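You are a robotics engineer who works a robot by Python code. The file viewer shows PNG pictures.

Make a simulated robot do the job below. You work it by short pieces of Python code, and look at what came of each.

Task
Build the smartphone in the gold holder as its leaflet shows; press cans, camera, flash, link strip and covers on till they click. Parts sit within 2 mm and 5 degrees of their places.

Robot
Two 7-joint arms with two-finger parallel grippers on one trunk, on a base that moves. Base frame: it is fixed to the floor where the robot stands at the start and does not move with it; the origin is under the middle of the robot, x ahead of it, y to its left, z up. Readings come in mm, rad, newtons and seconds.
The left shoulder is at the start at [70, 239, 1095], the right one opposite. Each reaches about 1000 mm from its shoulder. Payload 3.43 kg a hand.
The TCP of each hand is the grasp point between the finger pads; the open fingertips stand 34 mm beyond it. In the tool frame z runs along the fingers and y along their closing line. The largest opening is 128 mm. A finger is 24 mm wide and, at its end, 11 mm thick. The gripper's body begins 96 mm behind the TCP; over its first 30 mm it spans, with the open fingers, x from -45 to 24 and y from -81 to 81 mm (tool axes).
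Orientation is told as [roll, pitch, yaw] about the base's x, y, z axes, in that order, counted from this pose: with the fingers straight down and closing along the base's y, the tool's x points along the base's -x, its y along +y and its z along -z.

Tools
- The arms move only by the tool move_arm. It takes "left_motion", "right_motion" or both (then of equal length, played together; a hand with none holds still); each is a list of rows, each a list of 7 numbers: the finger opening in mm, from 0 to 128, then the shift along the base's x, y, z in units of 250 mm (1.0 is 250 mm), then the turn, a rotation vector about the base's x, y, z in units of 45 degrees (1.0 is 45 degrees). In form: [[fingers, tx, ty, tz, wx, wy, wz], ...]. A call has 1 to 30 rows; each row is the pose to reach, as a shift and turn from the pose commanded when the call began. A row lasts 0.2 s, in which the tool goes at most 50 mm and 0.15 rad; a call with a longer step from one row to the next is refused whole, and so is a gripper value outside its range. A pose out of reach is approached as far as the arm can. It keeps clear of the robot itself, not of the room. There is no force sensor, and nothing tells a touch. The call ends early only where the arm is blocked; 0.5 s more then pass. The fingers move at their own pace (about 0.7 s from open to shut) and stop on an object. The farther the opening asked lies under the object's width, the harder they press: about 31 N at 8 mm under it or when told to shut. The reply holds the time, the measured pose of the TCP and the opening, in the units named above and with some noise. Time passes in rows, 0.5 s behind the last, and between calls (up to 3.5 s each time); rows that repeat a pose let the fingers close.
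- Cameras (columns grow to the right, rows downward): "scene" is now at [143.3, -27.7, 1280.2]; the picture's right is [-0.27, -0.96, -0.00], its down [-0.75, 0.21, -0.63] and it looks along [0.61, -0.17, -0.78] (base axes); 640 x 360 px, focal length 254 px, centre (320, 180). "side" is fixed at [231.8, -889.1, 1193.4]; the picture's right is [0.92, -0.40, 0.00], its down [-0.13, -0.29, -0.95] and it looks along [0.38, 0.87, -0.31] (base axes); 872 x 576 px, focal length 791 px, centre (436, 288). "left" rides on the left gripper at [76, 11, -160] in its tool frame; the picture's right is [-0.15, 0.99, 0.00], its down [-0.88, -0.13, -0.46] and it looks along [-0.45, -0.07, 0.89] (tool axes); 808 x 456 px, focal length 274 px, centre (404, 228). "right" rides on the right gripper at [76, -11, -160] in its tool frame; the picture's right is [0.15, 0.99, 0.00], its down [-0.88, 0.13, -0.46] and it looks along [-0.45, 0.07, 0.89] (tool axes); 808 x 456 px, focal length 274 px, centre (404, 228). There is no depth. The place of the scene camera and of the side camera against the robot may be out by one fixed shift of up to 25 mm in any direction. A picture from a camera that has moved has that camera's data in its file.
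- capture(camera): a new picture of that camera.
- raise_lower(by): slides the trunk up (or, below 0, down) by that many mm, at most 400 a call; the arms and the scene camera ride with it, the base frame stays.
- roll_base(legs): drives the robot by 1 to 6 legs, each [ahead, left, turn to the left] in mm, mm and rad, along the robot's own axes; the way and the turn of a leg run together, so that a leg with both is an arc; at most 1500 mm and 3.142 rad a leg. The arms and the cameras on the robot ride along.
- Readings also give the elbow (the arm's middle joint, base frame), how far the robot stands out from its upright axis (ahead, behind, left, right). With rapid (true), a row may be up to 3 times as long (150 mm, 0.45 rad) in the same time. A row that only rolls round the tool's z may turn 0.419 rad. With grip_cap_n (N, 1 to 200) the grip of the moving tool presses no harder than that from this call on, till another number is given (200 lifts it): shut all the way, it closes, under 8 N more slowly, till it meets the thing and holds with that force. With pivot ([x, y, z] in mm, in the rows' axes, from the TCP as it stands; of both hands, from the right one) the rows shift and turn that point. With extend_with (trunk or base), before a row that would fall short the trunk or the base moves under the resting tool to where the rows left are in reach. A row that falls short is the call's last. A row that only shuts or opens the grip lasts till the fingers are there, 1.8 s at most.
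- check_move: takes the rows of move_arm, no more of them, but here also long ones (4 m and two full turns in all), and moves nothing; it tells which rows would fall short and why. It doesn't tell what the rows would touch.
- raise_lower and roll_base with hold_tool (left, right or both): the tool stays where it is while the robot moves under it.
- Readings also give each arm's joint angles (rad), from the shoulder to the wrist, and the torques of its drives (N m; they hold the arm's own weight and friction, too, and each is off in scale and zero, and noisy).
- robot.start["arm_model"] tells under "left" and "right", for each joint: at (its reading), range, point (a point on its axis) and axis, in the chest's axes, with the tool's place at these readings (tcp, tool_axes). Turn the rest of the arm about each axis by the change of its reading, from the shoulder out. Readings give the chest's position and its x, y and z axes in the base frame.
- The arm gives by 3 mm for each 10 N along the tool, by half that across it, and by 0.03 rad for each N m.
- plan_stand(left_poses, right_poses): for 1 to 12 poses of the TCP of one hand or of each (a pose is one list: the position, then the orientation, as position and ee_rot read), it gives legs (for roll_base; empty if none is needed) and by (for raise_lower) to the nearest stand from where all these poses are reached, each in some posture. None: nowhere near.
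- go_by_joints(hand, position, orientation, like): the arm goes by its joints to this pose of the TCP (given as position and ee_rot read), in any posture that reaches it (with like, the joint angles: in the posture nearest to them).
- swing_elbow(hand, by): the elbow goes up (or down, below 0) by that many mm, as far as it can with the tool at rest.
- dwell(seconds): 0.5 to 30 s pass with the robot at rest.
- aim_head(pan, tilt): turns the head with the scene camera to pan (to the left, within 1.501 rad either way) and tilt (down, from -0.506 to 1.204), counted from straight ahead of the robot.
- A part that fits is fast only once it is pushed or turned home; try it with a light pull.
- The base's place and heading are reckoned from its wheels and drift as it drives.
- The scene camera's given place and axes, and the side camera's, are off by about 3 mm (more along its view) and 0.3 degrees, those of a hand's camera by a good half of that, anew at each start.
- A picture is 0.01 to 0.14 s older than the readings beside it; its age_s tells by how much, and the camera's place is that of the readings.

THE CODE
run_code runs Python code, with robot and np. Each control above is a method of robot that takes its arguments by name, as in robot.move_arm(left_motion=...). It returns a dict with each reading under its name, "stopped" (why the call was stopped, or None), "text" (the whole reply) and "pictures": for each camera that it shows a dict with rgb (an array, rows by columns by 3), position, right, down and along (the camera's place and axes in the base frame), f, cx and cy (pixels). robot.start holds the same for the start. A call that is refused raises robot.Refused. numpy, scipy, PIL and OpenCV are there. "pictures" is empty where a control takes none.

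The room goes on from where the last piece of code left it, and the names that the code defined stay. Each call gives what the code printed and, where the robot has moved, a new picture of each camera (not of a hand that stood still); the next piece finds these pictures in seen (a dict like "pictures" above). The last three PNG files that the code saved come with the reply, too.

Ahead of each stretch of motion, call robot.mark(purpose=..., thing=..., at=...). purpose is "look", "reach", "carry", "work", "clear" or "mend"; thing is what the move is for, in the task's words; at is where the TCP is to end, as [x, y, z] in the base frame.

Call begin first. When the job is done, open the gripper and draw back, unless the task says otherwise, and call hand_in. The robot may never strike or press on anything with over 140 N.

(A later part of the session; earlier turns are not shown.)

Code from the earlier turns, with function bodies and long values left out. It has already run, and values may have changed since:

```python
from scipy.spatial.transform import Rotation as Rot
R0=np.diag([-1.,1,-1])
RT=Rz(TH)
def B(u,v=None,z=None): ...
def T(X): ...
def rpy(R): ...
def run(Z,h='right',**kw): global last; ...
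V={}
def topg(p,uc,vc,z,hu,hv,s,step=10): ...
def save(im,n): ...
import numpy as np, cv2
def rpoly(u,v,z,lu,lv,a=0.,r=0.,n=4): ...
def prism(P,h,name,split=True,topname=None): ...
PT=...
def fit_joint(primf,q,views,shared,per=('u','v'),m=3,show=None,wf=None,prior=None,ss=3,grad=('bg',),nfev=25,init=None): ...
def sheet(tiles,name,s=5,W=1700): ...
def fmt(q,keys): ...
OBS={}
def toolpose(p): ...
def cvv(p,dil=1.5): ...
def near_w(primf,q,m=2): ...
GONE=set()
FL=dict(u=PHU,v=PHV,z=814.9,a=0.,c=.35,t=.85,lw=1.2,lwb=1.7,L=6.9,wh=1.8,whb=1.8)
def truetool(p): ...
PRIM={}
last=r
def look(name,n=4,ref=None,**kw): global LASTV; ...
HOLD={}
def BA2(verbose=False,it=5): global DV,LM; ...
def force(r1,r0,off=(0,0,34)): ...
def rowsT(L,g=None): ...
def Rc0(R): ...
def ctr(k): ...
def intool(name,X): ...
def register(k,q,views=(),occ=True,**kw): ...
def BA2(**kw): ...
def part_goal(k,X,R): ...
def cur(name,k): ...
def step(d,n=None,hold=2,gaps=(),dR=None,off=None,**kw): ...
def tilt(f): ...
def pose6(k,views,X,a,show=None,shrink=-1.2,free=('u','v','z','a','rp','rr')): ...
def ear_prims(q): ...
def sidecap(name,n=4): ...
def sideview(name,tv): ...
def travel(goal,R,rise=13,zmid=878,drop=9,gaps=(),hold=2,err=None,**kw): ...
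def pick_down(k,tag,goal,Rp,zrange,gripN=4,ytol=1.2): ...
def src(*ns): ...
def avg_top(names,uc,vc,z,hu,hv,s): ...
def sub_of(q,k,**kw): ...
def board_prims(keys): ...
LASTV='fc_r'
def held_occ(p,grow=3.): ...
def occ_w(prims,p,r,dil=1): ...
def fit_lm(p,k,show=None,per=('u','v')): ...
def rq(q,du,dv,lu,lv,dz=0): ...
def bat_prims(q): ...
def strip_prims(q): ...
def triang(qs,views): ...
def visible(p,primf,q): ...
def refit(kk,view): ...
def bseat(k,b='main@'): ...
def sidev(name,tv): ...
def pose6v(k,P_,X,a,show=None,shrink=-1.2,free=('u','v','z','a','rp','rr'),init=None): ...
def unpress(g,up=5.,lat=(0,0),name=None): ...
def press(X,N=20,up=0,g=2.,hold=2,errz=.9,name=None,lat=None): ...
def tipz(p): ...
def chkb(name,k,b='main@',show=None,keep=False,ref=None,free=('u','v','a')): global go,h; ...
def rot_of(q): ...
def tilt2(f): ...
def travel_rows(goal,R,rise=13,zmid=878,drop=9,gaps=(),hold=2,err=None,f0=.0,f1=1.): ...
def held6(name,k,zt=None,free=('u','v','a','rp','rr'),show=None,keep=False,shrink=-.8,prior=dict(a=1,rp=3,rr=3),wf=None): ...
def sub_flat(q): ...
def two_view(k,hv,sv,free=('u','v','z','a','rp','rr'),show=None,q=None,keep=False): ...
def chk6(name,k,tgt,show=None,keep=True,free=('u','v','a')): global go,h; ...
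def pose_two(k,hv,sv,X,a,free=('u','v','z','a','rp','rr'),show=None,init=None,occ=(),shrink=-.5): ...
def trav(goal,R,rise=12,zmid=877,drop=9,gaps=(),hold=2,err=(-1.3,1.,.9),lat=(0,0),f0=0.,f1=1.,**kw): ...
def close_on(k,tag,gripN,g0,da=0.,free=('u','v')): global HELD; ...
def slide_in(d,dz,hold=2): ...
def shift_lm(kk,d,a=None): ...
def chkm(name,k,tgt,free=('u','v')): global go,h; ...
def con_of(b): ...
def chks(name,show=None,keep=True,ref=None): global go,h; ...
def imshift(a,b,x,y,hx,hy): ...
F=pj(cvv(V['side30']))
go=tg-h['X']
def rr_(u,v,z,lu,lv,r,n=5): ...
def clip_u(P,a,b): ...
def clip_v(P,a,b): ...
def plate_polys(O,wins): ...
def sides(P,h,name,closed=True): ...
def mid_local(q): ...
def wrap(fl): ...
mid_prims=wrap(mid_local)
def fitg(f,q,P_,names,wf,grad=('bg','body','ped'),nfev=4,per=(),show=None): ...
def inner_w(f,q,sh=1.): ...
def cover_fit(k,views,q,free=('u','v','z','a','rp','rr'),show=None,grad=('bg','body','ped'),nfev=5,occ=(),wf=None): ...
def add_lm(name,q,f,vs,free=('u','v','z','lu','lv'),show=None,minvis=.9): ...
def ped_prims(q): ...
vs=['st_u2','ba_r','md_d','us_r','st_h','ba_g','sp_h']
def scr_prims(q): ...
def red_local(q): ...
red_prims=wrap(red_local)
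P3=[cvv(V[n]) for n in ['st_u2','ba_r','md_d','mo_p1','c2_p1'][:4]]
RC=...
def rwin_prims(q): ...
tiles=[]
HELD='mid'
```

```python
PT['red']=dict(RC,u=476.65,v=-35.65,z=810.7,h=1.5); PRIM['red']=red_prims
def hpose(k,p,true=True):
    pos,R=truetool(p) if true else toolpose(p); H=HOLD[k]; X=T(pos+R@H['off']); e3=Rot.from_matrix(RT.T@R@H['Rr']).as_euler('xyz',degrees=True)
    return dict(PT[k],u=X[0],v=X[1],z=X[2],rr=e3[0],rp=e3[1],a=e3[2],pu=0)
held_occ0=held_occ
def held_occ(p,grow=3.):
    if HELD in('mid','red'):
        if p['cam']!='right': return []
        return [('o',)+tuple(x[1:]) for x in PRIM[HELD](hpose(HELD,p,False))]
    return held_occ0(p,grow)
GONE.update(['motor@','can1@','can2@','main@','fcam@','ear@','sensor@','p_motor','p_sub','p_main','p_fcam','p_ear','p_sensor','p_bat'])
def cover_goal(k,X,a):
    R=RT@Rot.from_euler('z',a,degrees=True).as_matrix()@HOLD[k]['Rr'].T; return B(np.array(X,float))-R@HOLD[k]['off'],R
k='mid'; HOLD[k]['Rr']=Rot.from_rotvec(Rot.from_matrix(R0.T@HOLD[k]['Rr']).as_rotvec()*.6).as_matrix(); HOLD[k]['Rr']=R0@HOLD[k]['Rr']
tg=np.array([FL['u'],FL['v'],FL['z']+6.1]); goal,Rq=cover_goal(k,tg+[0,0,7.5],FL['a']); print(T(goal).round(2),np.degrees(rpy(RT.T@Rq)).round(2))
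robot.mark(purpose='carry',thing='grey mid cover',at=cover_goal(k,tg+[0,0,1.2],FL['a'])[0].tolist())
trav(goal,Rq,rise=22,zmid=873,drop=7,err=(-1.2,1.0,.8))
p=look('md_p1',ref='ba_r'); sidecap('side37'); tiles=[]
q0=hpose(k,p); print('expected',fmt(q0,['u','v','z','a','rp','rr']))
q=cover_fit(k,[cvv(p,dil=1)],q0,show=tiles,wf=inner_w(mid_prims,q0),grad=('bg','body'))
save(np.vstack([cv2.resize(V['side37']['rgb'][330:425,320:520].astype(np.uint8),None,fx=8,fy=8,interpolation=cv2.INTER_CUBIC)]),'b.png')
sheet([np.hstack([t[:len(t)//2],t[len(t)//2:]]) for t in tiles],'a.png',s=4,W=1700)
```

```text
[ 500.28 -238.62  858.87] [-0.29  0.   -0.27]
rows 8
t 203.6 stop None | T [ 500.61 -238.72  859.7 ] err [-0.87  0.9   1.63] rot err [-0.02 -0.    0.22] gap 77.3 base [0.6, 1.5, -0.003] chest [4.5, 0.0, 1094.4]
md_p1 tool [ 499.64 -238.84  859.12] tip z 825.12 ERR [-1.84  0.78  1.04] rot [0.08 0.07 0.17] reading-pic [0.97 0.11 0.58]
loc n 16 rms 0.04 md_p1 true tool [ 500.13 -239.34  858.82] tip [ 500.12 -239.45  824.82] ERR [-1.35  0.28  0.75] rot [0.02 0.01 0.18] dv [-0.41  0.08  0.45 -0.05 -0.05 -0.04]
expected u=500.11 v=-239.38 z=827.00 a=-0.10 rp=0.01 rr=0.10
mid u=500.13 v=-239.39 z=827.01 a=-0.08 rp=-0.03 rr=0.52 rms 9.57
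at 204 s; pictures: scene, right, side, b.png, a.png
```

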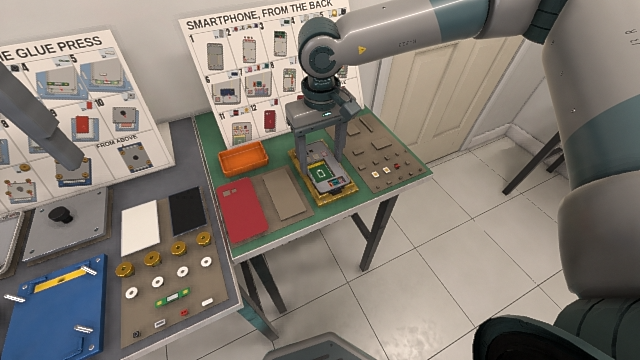

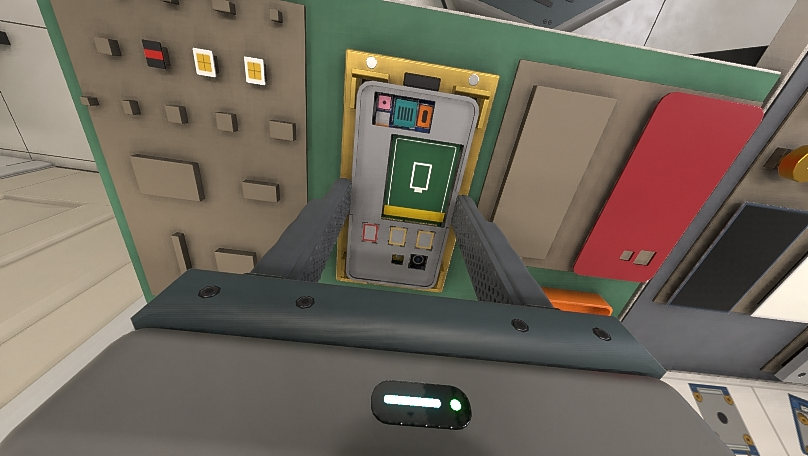

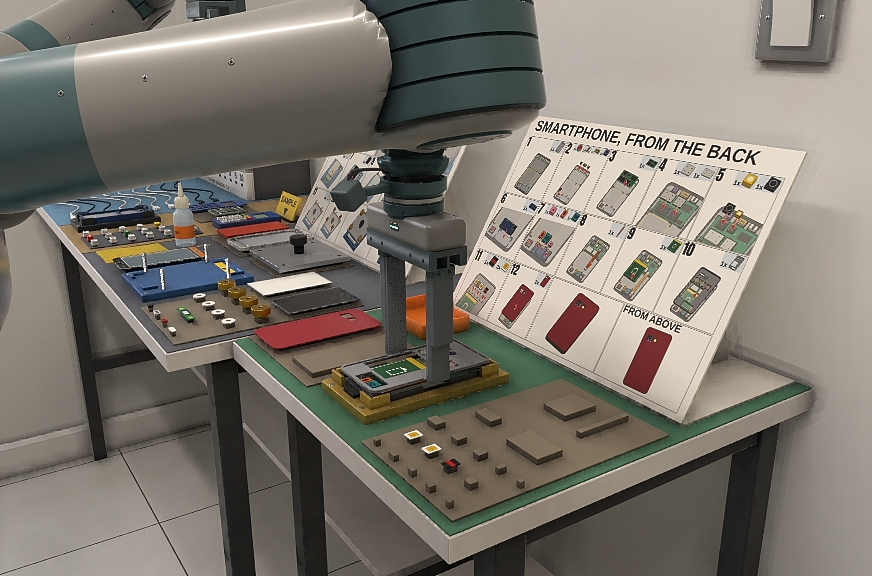

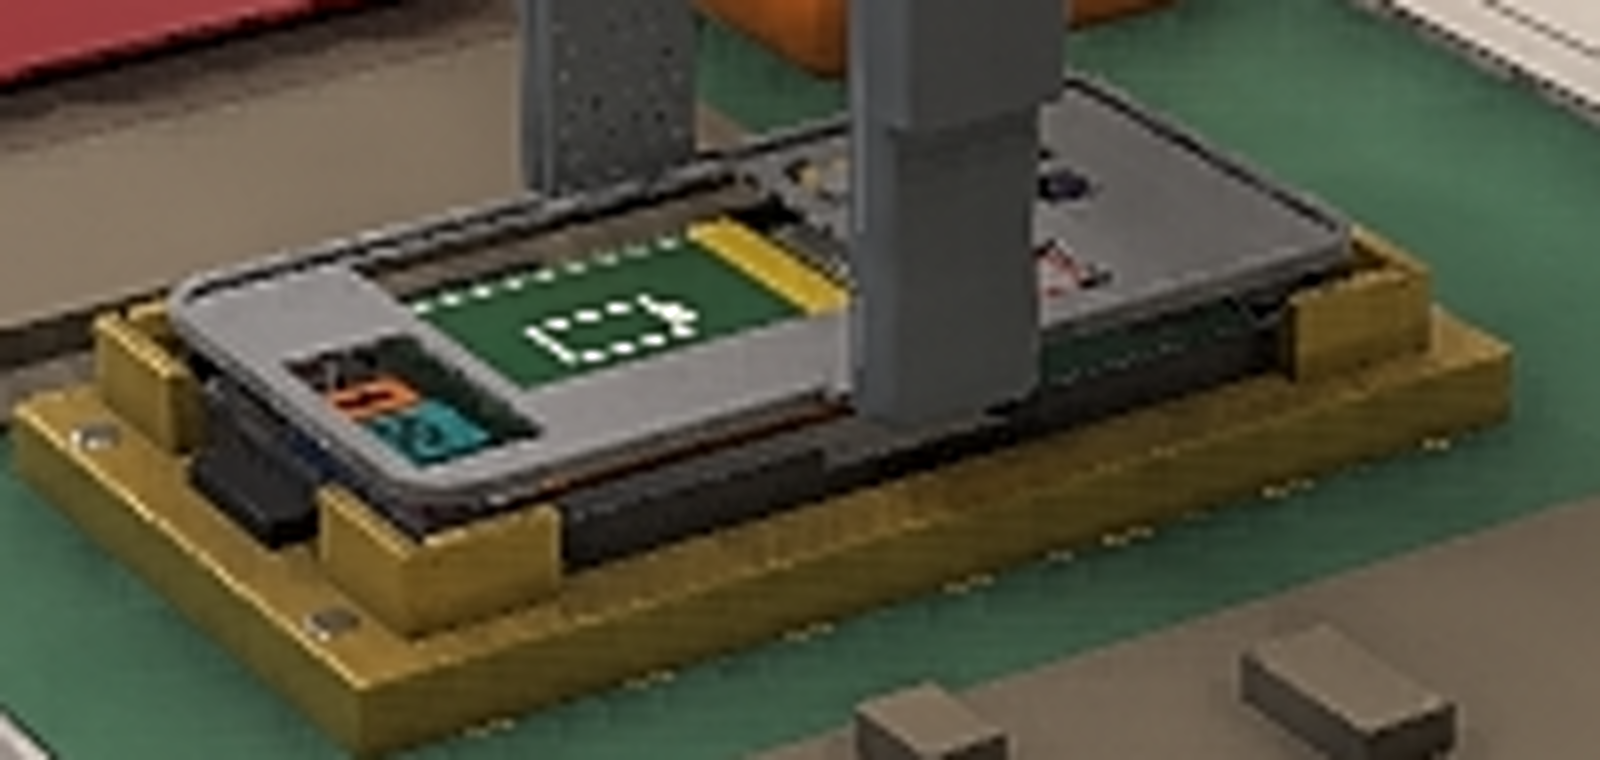

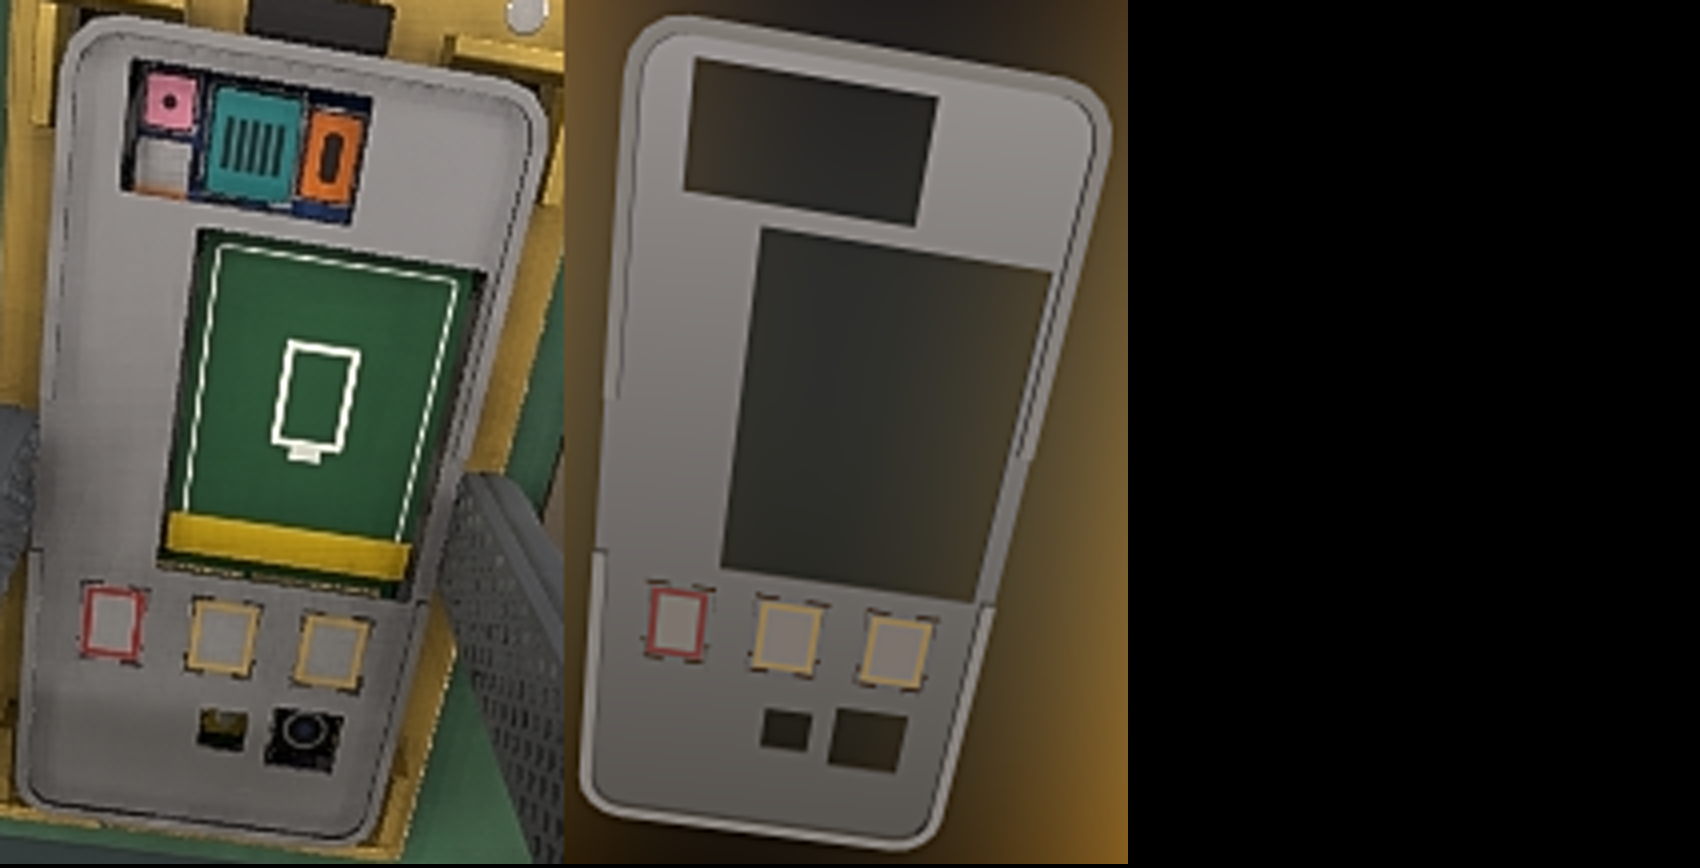

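```python
PC=np.array([500.25,-238.9,FL['z']]); PA=-.08; tg=PC+[0,0,6.1]; REF=last
def chkc(name,k,tg,ref=None,fit=True,show=None):
    global go,q
    p=look(name,ref=ref); q0=hpose(k,p); print('expected',fmt(q0,['u','v','z','a','rp','rr'])); q=q0
    if fit: q=cover_fit(k,[cvv(p,dil=1)],q0,show=show,wf=inner_w(PRIM[k],q0),grad=('bg','body'),nfev=4)
    go=tg-[q['u'],q['v'],q['z']]; print('go',go.round(2),'tip %.2f'%tipz(p),'F',force(last,REF)[0].round(1)); return p
step([.1,.55,-4.6],n=3)
p=chkc('md_p2',k,tg); sidecap('side38')
save(np.vstack([cv2.resize(V['side38']['rgb'][330:425,320:520].astype(np.uint8),None,fx=8,fy=8,interpolation=cv2.INTER_CUBIC)]),'b.png')
save(topg(cvv(p),500,-239,q['z'],92,55,8,10).astype(np.uint8),'a.png')
```

```text
step [ 0.1   0.55 -4.6 ]
t 204.7 stop None | T [ 499.78 -238.27  854.2 ] err [-1.8   0.8   0.73] rot err [-0.02 -0.    0.22] gap 77.3 base [0.6, 1.5, -0.003] chest [4.6, 0.0, 1094.4]
md_p2 tool [ 499.96 -237.56  853.55] tip z 819.55 ERR [-1.62  1.51  0.07] rot [ 0.06 -0.11  0.16] reading-pic [-0.19 -0.72  0.65]
loc n 16 rms 0.06 md_p2 true tool [ 499.99 -238.46  854.18] tip [ 500.03 -238.57  820.18] ERR [-1.6   0.61  0.71] rot [ 0.01 -0.07  0.18] dv [-0.82  0.32 -0.61  0.04 -0.02 -0.04]
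expected u=500.02 v=-238.51 z=822.36 a=-0.10 rp=-0.07 rr=0.09
mid u=500.01 v=-238.53 z=822.37 a=-0.09 rp=-0.12 rr=0.48 rms 10.22
go [ 0.24 -0.37 -2.82] tip 6.73 F [-0.1 -0.  -1.4]
at 205 s; pictures: scene, right, side, b.png, a.png
```

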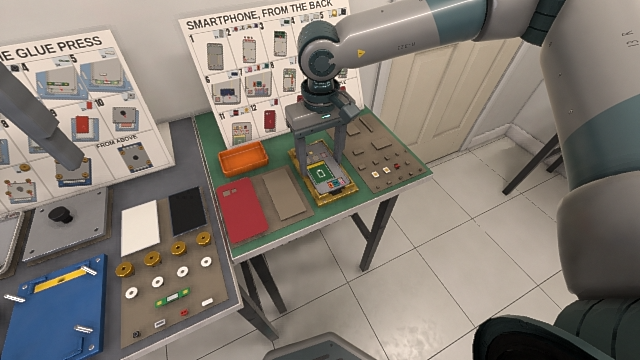

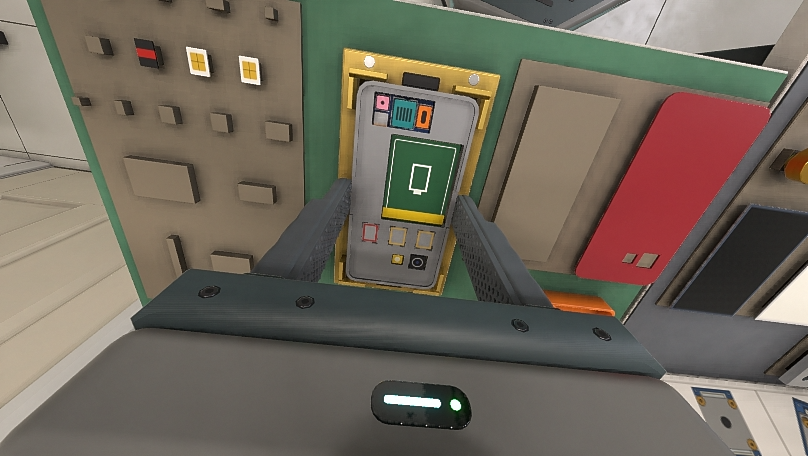

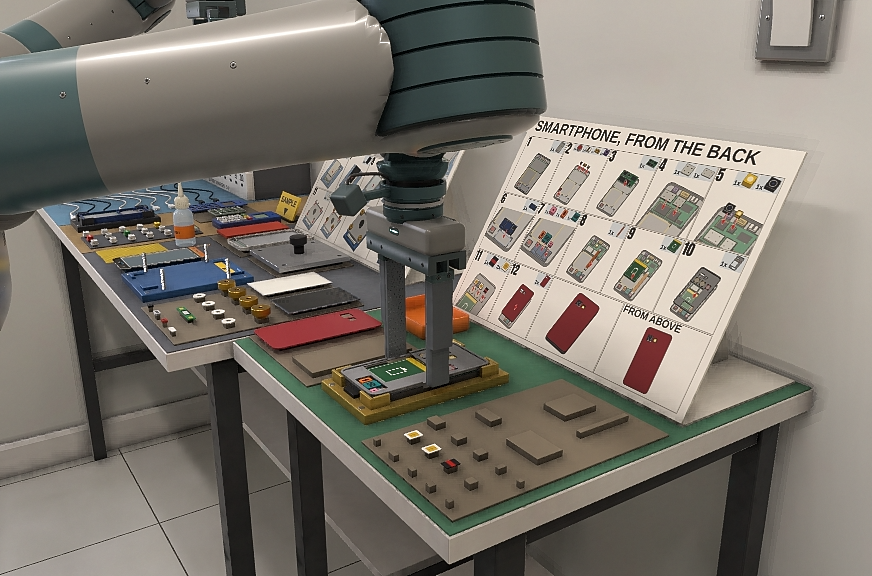

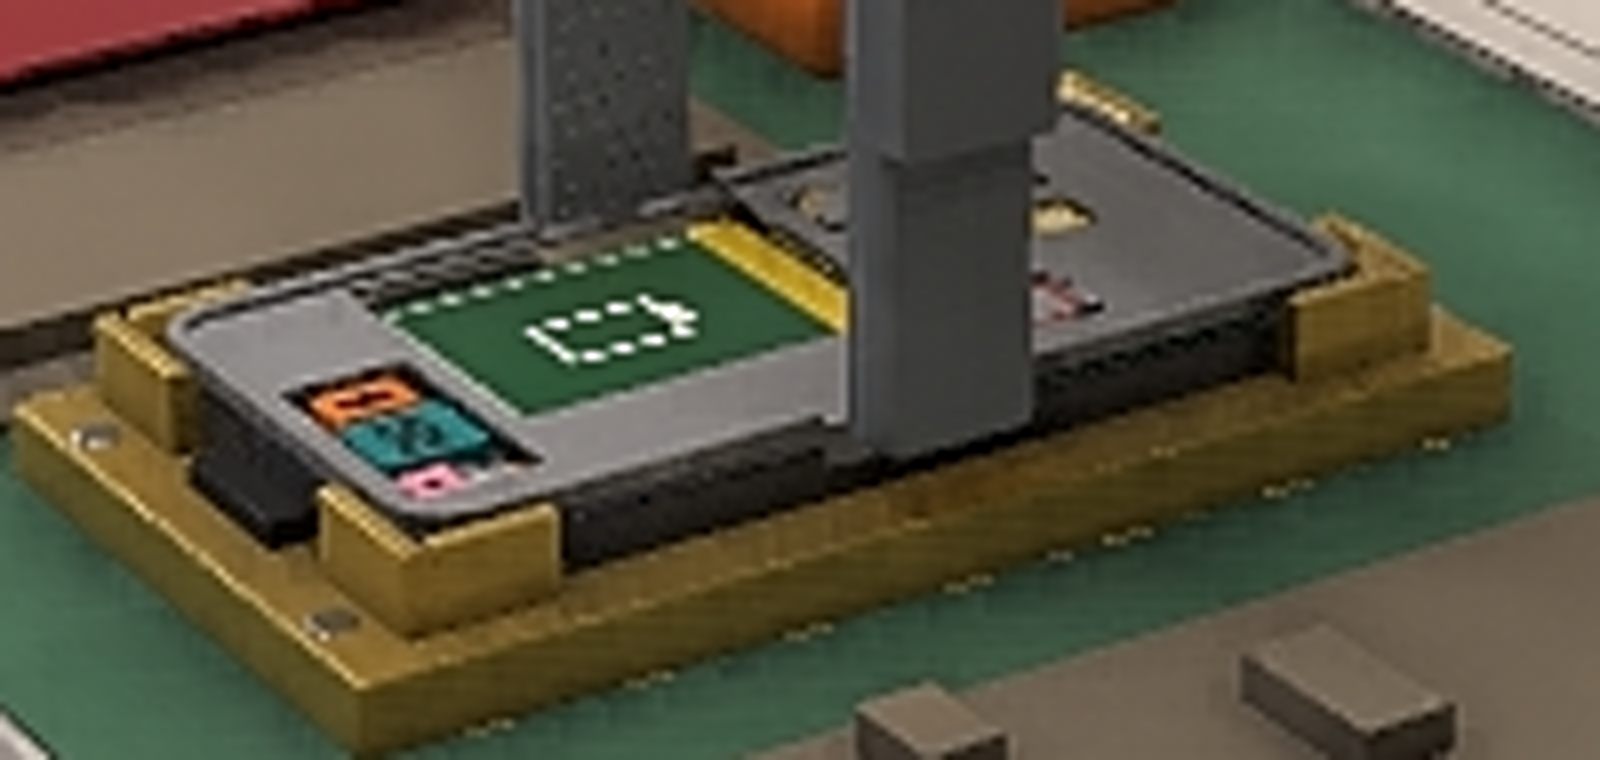

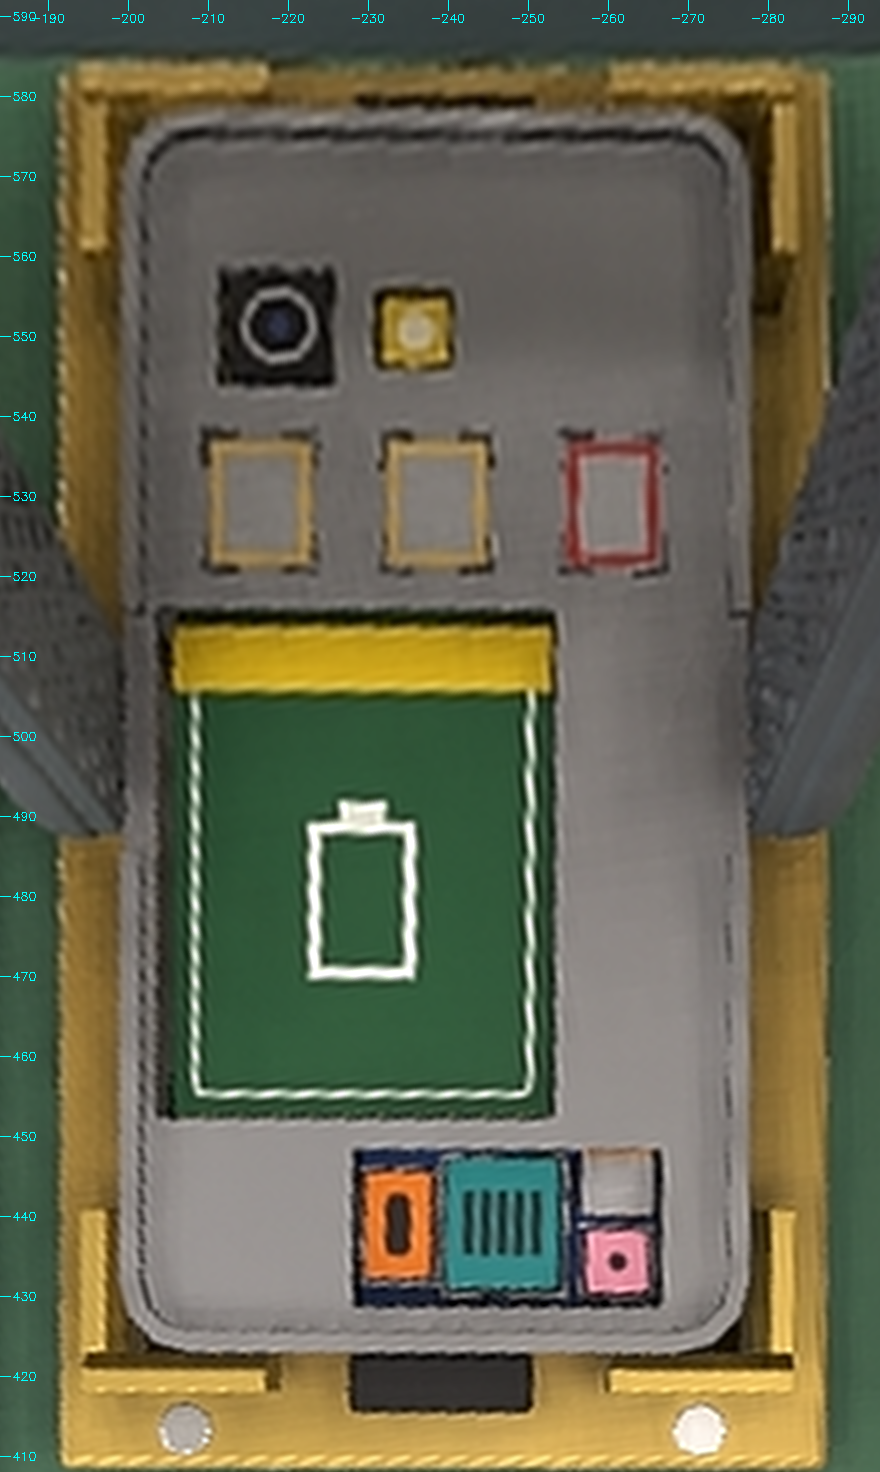

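```python
step([.2,-.3,-1.8],n=1)
p=chkc('md_p3',k,tg)
```

```text
step [ 0.2 -0.3 -1.8]
t 205.4 stop None | T [ 500.38 -238.28  851.8 ] err [-1.4   1.09  0.13] rot err [ 0.09 -0.    0.28] gap 77.4 base [0.6, 1.5, -0.003] chest [4.5, -0.2, 1094.4]
md_p3 tool [ 500.15 -238.01  852.45] tip z 818.45 ERR [-1.63  1.37  0.78] rot [0.1  0.12 0.15] reading-pic [ 0.24 -0.27 -0.65]
loc n 16 rms 0.07 md_p3 true tool [ 500.08 -238.41  852.67] tip [ 500.05 -238.51  818.67] ERR [-1.7   0.96  1.  ] rot [0.04 0.04 0.22] dv [-0.28 -0.25 -0.26 -0.08 -0.03 -0.09]
expected u=500.05 v=-238.45 z=820.85 a=-0.06 rp=0.04 rr=0.12
mid u=500.06 v=-238.48 z=820.84 a=-0.04 rp=0.08 rr=0.50 rms 10.32
go [ 0.19 -0.42 -1.29] tip 5.22 F [-0.2  1.4 -1.3]
at 205 s; pictures: scene, side
```

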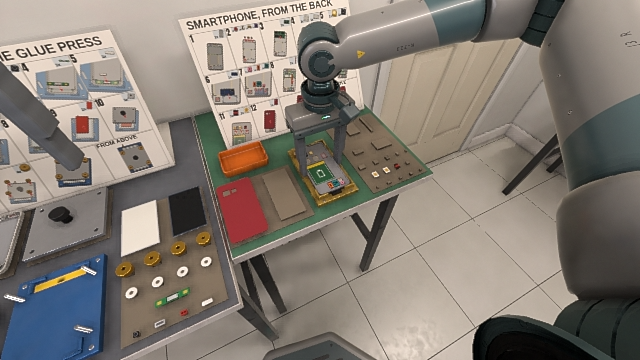

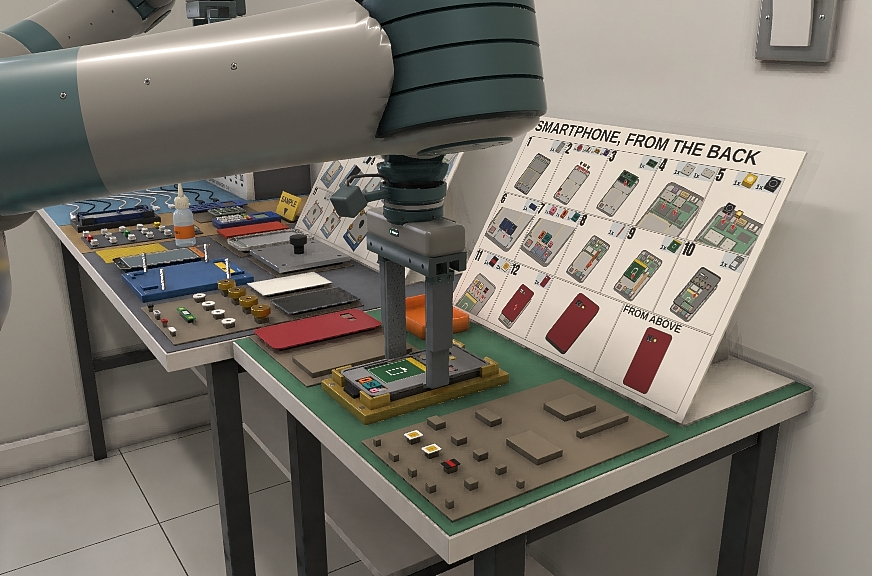

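```python
robot.mark(purpose='clear',thing='grey mid cover',at=(truetool(V[LASTV])[0]+[0,0,7]).tolist())
run(rowsT([[0,0,0],[0,-.2,2],[0.1,-.4,7]],g=82.5)); HELD=None
qm=dict(q)
MIDOCC=[('o',)+tuple(x[1:]) for x in mid_prims(qm)]
for kk in ['bat@','usb@','spk@','mic@','cam@','flash@']: PT[kk]['mask0']=PT[kk].get('mask',[]); PT[kk]['mask']=list(PT[kk]['mask0'])+MIDOCC
p=look('md_r'); sidecap('side39'); print('tip %.2f'%tipz(p))
q=cover_fit(k,[cvv(p,dil=1)],qm,wf=inner_w(mid_prims,qm),grad=('bg','body'),nfev=5); print('off',(np.array([q['u'],q['v'],q['z']])-tg).round(2)); qm=q
save(np.vstack([cv2.resize(V['side39']['rgb'][330:425,320:520].astype(np.uint8),None,fx=8,fy=8,interpolation=cv2.INTER_CUBIC)]),'b.png')
```

```text
t 206.7 stop None | T [ 501.4  -238.25  859.6 ] err [-0.48  1.52  0.93] rot err [-0.02  0.05  0.28] gap 82.6 base [0.6, 1.5, -0.003] chest [4.4, 0.1, 1094.4]
md_r tool [ 501.22 -236.38  858.48] tip z 824.48 ERR [-0.66  3.39 -0.19] rot [0.02 0.16 0.25] reading-pic [ 0.19 -1.87  1.12]
loc n 16 rms 0.06 md_r true tool [ 500.2  -238.26  858.96] tip [ 500.15 -238.39  824.96] ERR [-1.68  1.51  0.29] rot [-0.    0.08  0.23] dv [-1.6  -1.18 -1.01 -0.08 -0.04  0.  ]
tip 11.51
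mid u=500.12 v=-238.59 z=820.99 a=-0.04 rp=-0.10 rr=0.12 rms 10.19
off [-0.13  0.31  1.44]
at 207 s; pictures: scene, right, side, b.png
```

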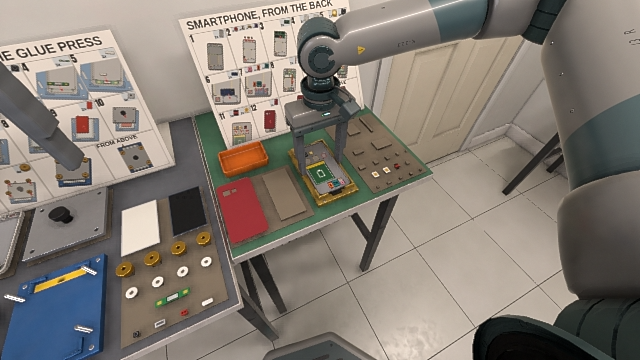

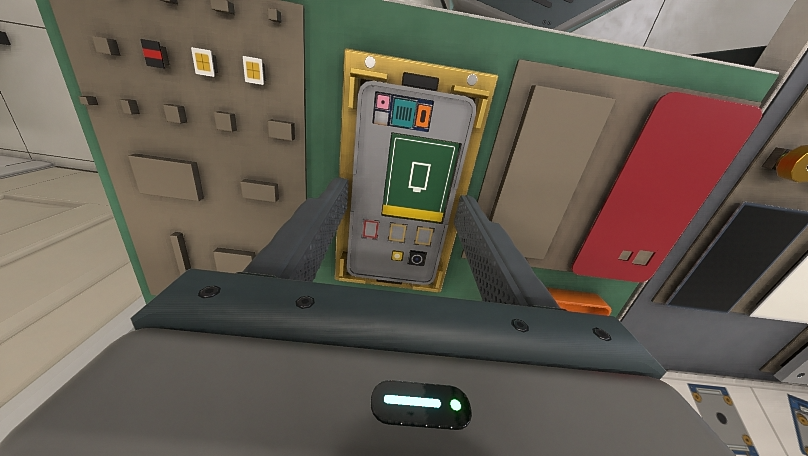

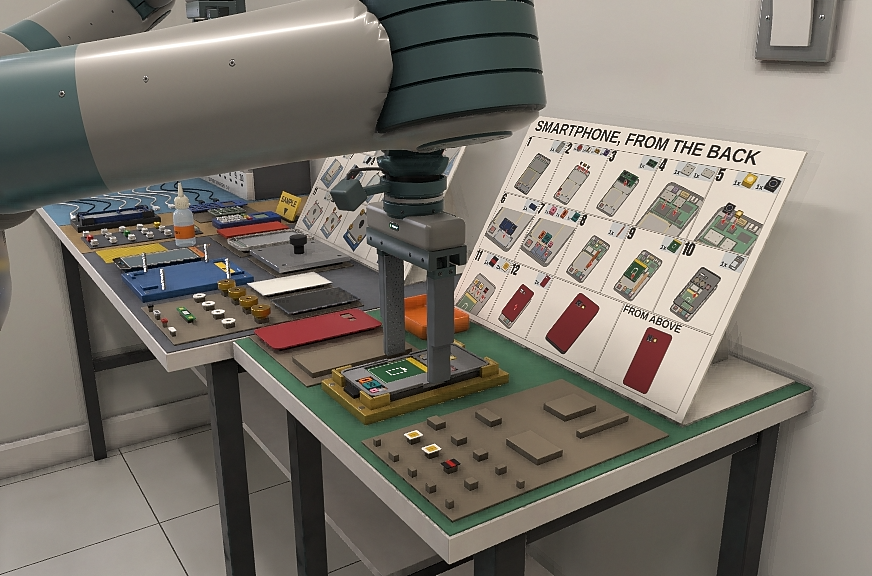

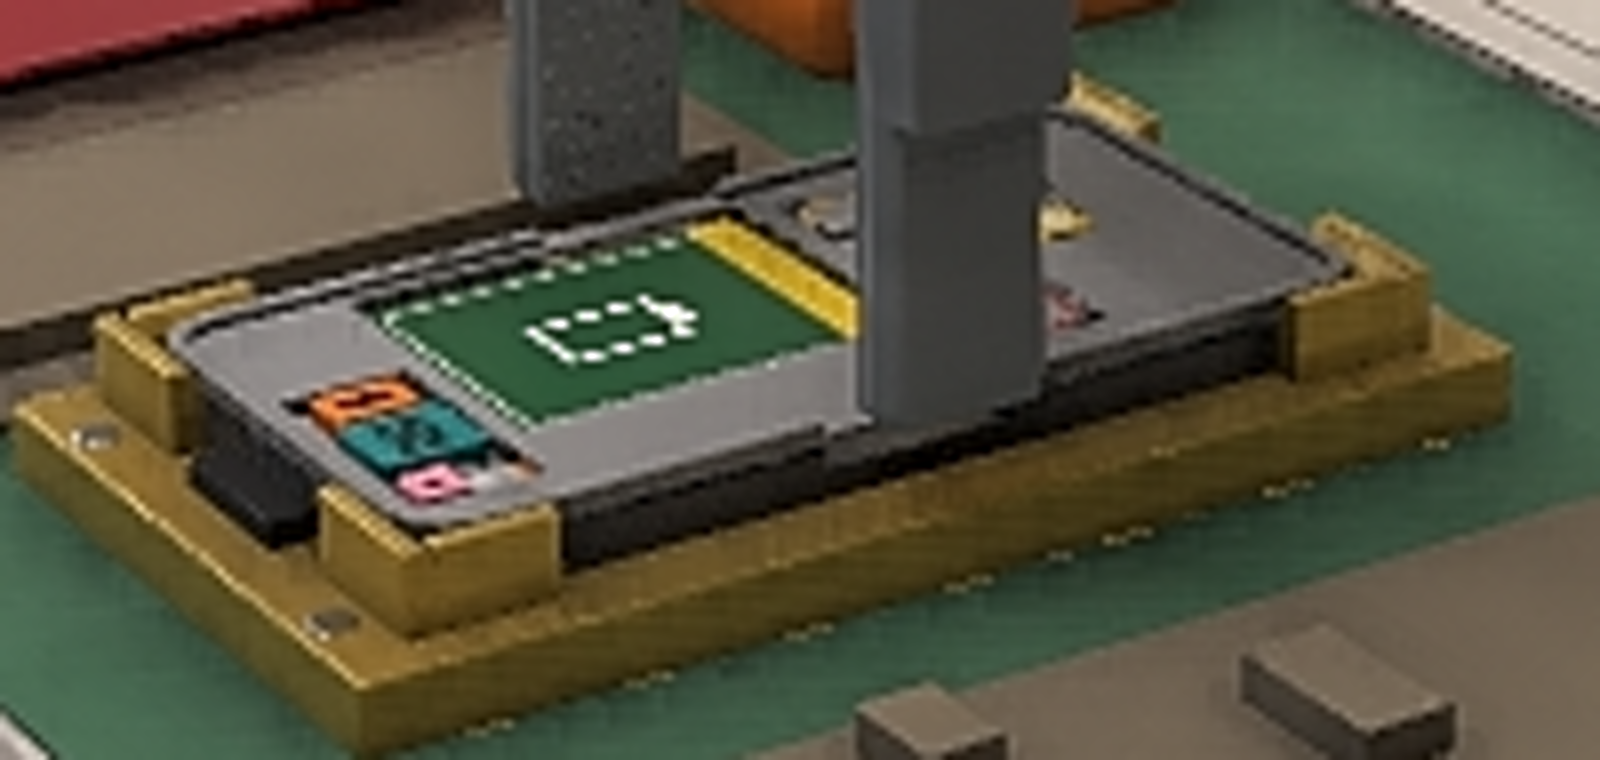

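```python
REF=last
robot.mark(purpose='work',thing='grey mid cover',at=B(np.array([500.2,-238.6,854.4])).tolist())
zs=[0,-.6,-3,-5.5,-8,-10.5,-13,-15.5,-18,-18,-18]
run(rowsT([[0,-.3,z] for z in zs],g=66.),grip_cap_n=200)
p=look('md_pr'); sidecap('side40'); print('tip %.2f'%tipz(p),'F',force(last,REF)[0].round(1))
q=cover_fit(k,[cvv(p,dil=1)],dict(qm,z=qm['z']-1),wf=inner_w(mid_prims,dict(qm,z=qm['z']-1)),grad=('bg','body'),nfev=5); print('off',(np.array([q['u'],q['v'],q['z']])-tg).round(2))
save(np.vstack([cv2.resize(V['side40']['rgb'][330:425,320:520].astype(np.uint8),None,fx=8,fy=8,interpolation=cv2.INTER_CUBIC)]),'b.png')
```

```text
t 209.2 stop None | T [ 500.59 -238.82  854.3 ] err [-1.29  1.25 13.63] rot err [ 0.09 -0.17  0.28] gap 66.5 base [0.6, 1.5, -0.003] chest [1.3, -0.2, 1094.0]
md_pr tool [ 499.75 -237.73  855.1 ] tip z 821.10 ERR [-2.13  2.34 14.43] rot [ 0.26 -0.12  0.17] reading-pic [ 0.84 -1.09 -0.8 ]
loc n 16 rms 0.07 md_pr true tool [ 500.48 -239.16  854.45] tip [ 500.58 -239.18  820.45] ERR [-1.4   0.91 13.78] rot [ 0.18 -0.17  0.22] dv [-1.32  0.04  0.81 -0.04 -0.06 -0.08]
tip 7.00 F [  3.    2.8 -29.3]
mid u=500.35 v=-238.85 z=819.75 a=-0.05 rp=-0.21 rr=0.13 rms 10.40
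off [0.1  0.05 0.2 ]
at 209 s; pictures: scene, right, side, b.png
```

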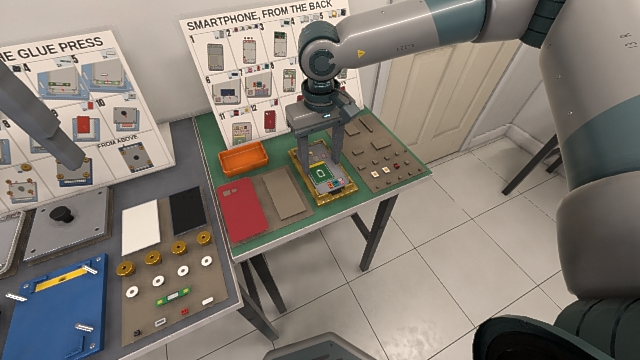

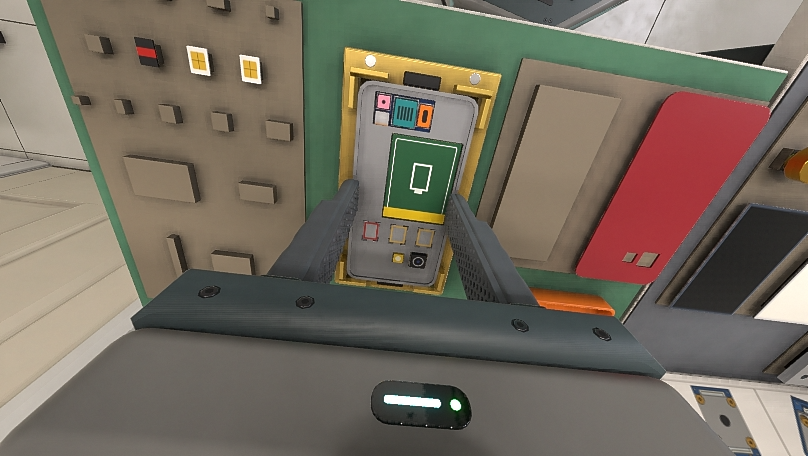

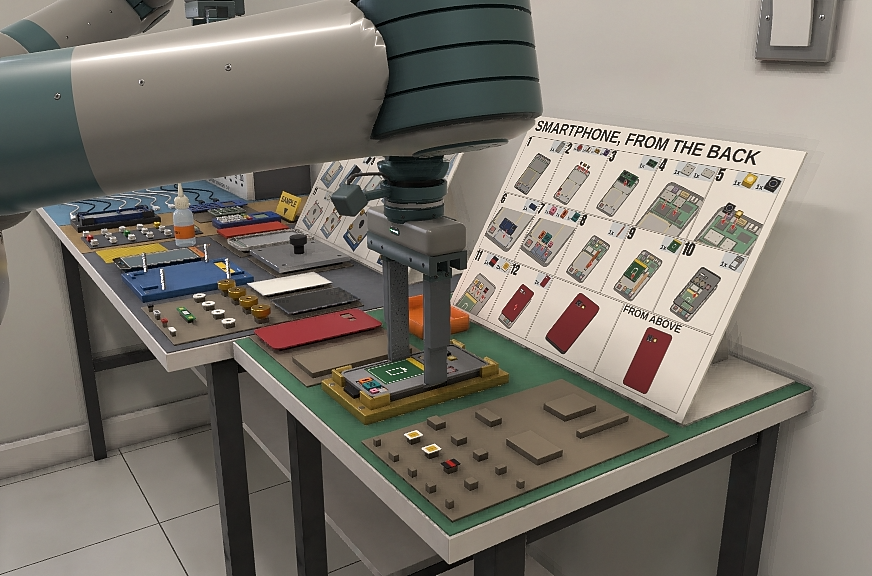

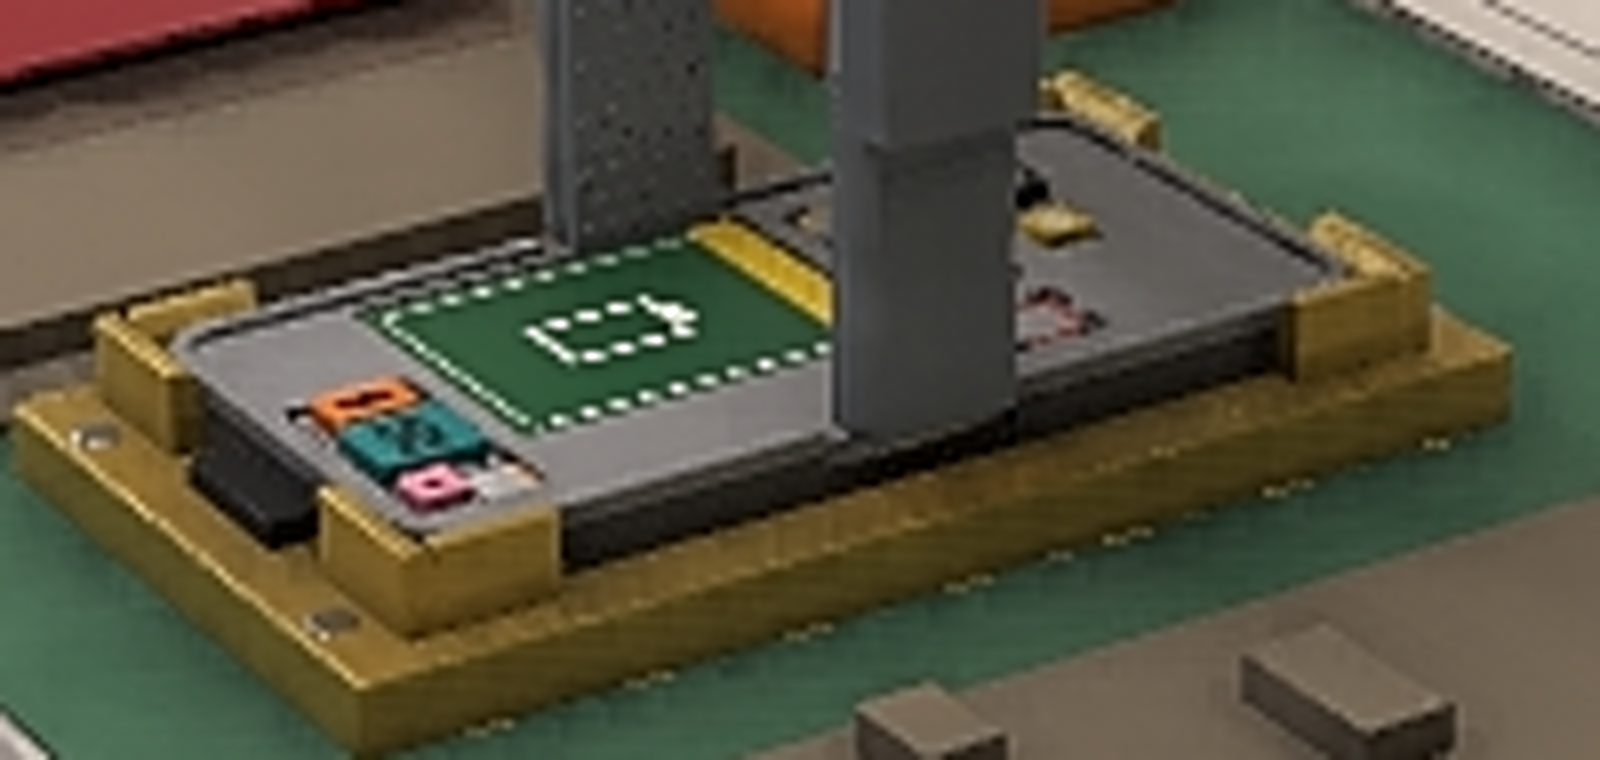

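```python
robot.mark(purpose='clear',thing='grey mid cover',at=B(np.array([500.3,-238.9,859.5])).tolist())
run(rowsT([[0,0,4.5],[0,0,10],[0,0,14.5],[0,0,18]]))
p=look('md_u'); sidecap('side41'); print('tip %.2f'%tipz(p))
qq=dict(q,z=q['z']+.5); q=cover_fit(k,[cvv(p,dil=1)],qq,wf=inner_w(mid_prims,qq),grad=('bg','body'),nfev=6); print('off',(np.array([q['u'],q['v'],q['z']])-tg).round(2))
for nm,d in [('nearL',[-70,32,0]),('nearR',[-50,-37,0]),('farR',[50,-37,0]),('far',[75,0,0]),('sd',[29,-22,0])]:
    x,y=np.round(F(np.array([tg+d]))[0]).astype(int)
    print(nm,x,y,[imshift(V[m]['rgb'],V['side41']['rgb'],x,y,4,3) for m in ['side39','side40']])
save(np.vstack([cv2.resize(V[n]['rgb'][330:425,320:520].astype(np.uint8),None,fx=8,fy=8,interpolation=cv2.INTER_CUBIC) for n in ['side39','side41']]),'b.png')
```

```text
t 210.4 stop None | T [ 499.14 -240.19  860.1 ] err [-2.74 -0.12  1.43] rot err [-0.08  0.11  0.28] gap 66.5 base [0.7, 1.6, -0.003] chest [4.4, 1.1, 1094.9]
md_u tool [ 501.11 -238.7   860.51] tip z 826.51 ERR [-0.77  1.37  1.84] rot [0.05 0.07 0.15] reading-pic [-1.97 -1.49 -0.41]
loc n 16 rms 0.04 md_u true tool [ 500.06 -239.26  860.03] tip [ 499.99 -239.38  826.03] ERR [-1.82  0.81  1.36] rot [0.   0.11 0.23] dv [-0.42 -1.06 -0.08  0.05  0.01 -0.09]
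tip 12.58
mid u=500.34 v=-238.86 z=819.88 a=-0.06 rp=-0.16 rr=0.02 rms 10.91
off [0.09 0.04 0.33]
nearL 347 375 [(array([0.13, 1.02]), 9.5), (array([-0.03, -0.02]), 5.6)]
nearR 394 393 [(array([0.57, 1.  ]), 6.1), (array([ 0.01, -0.05]), 3.3)]
farR 472 371 [(array([0.41, 1.06]), 6.6), (array([-0.06, -0.05]), 2.8)]
far 470 355 [(array([0.35, 1.  ]), 7.9), (array([0.16, 0.04]), 4.6)]
sd 449 371 [(array([-3.62,  1.7 ]), 13.8), (array([-0.11,  0.  ]), 4.7)]
at 210 s; pictures: scene, right, side, b.png
```

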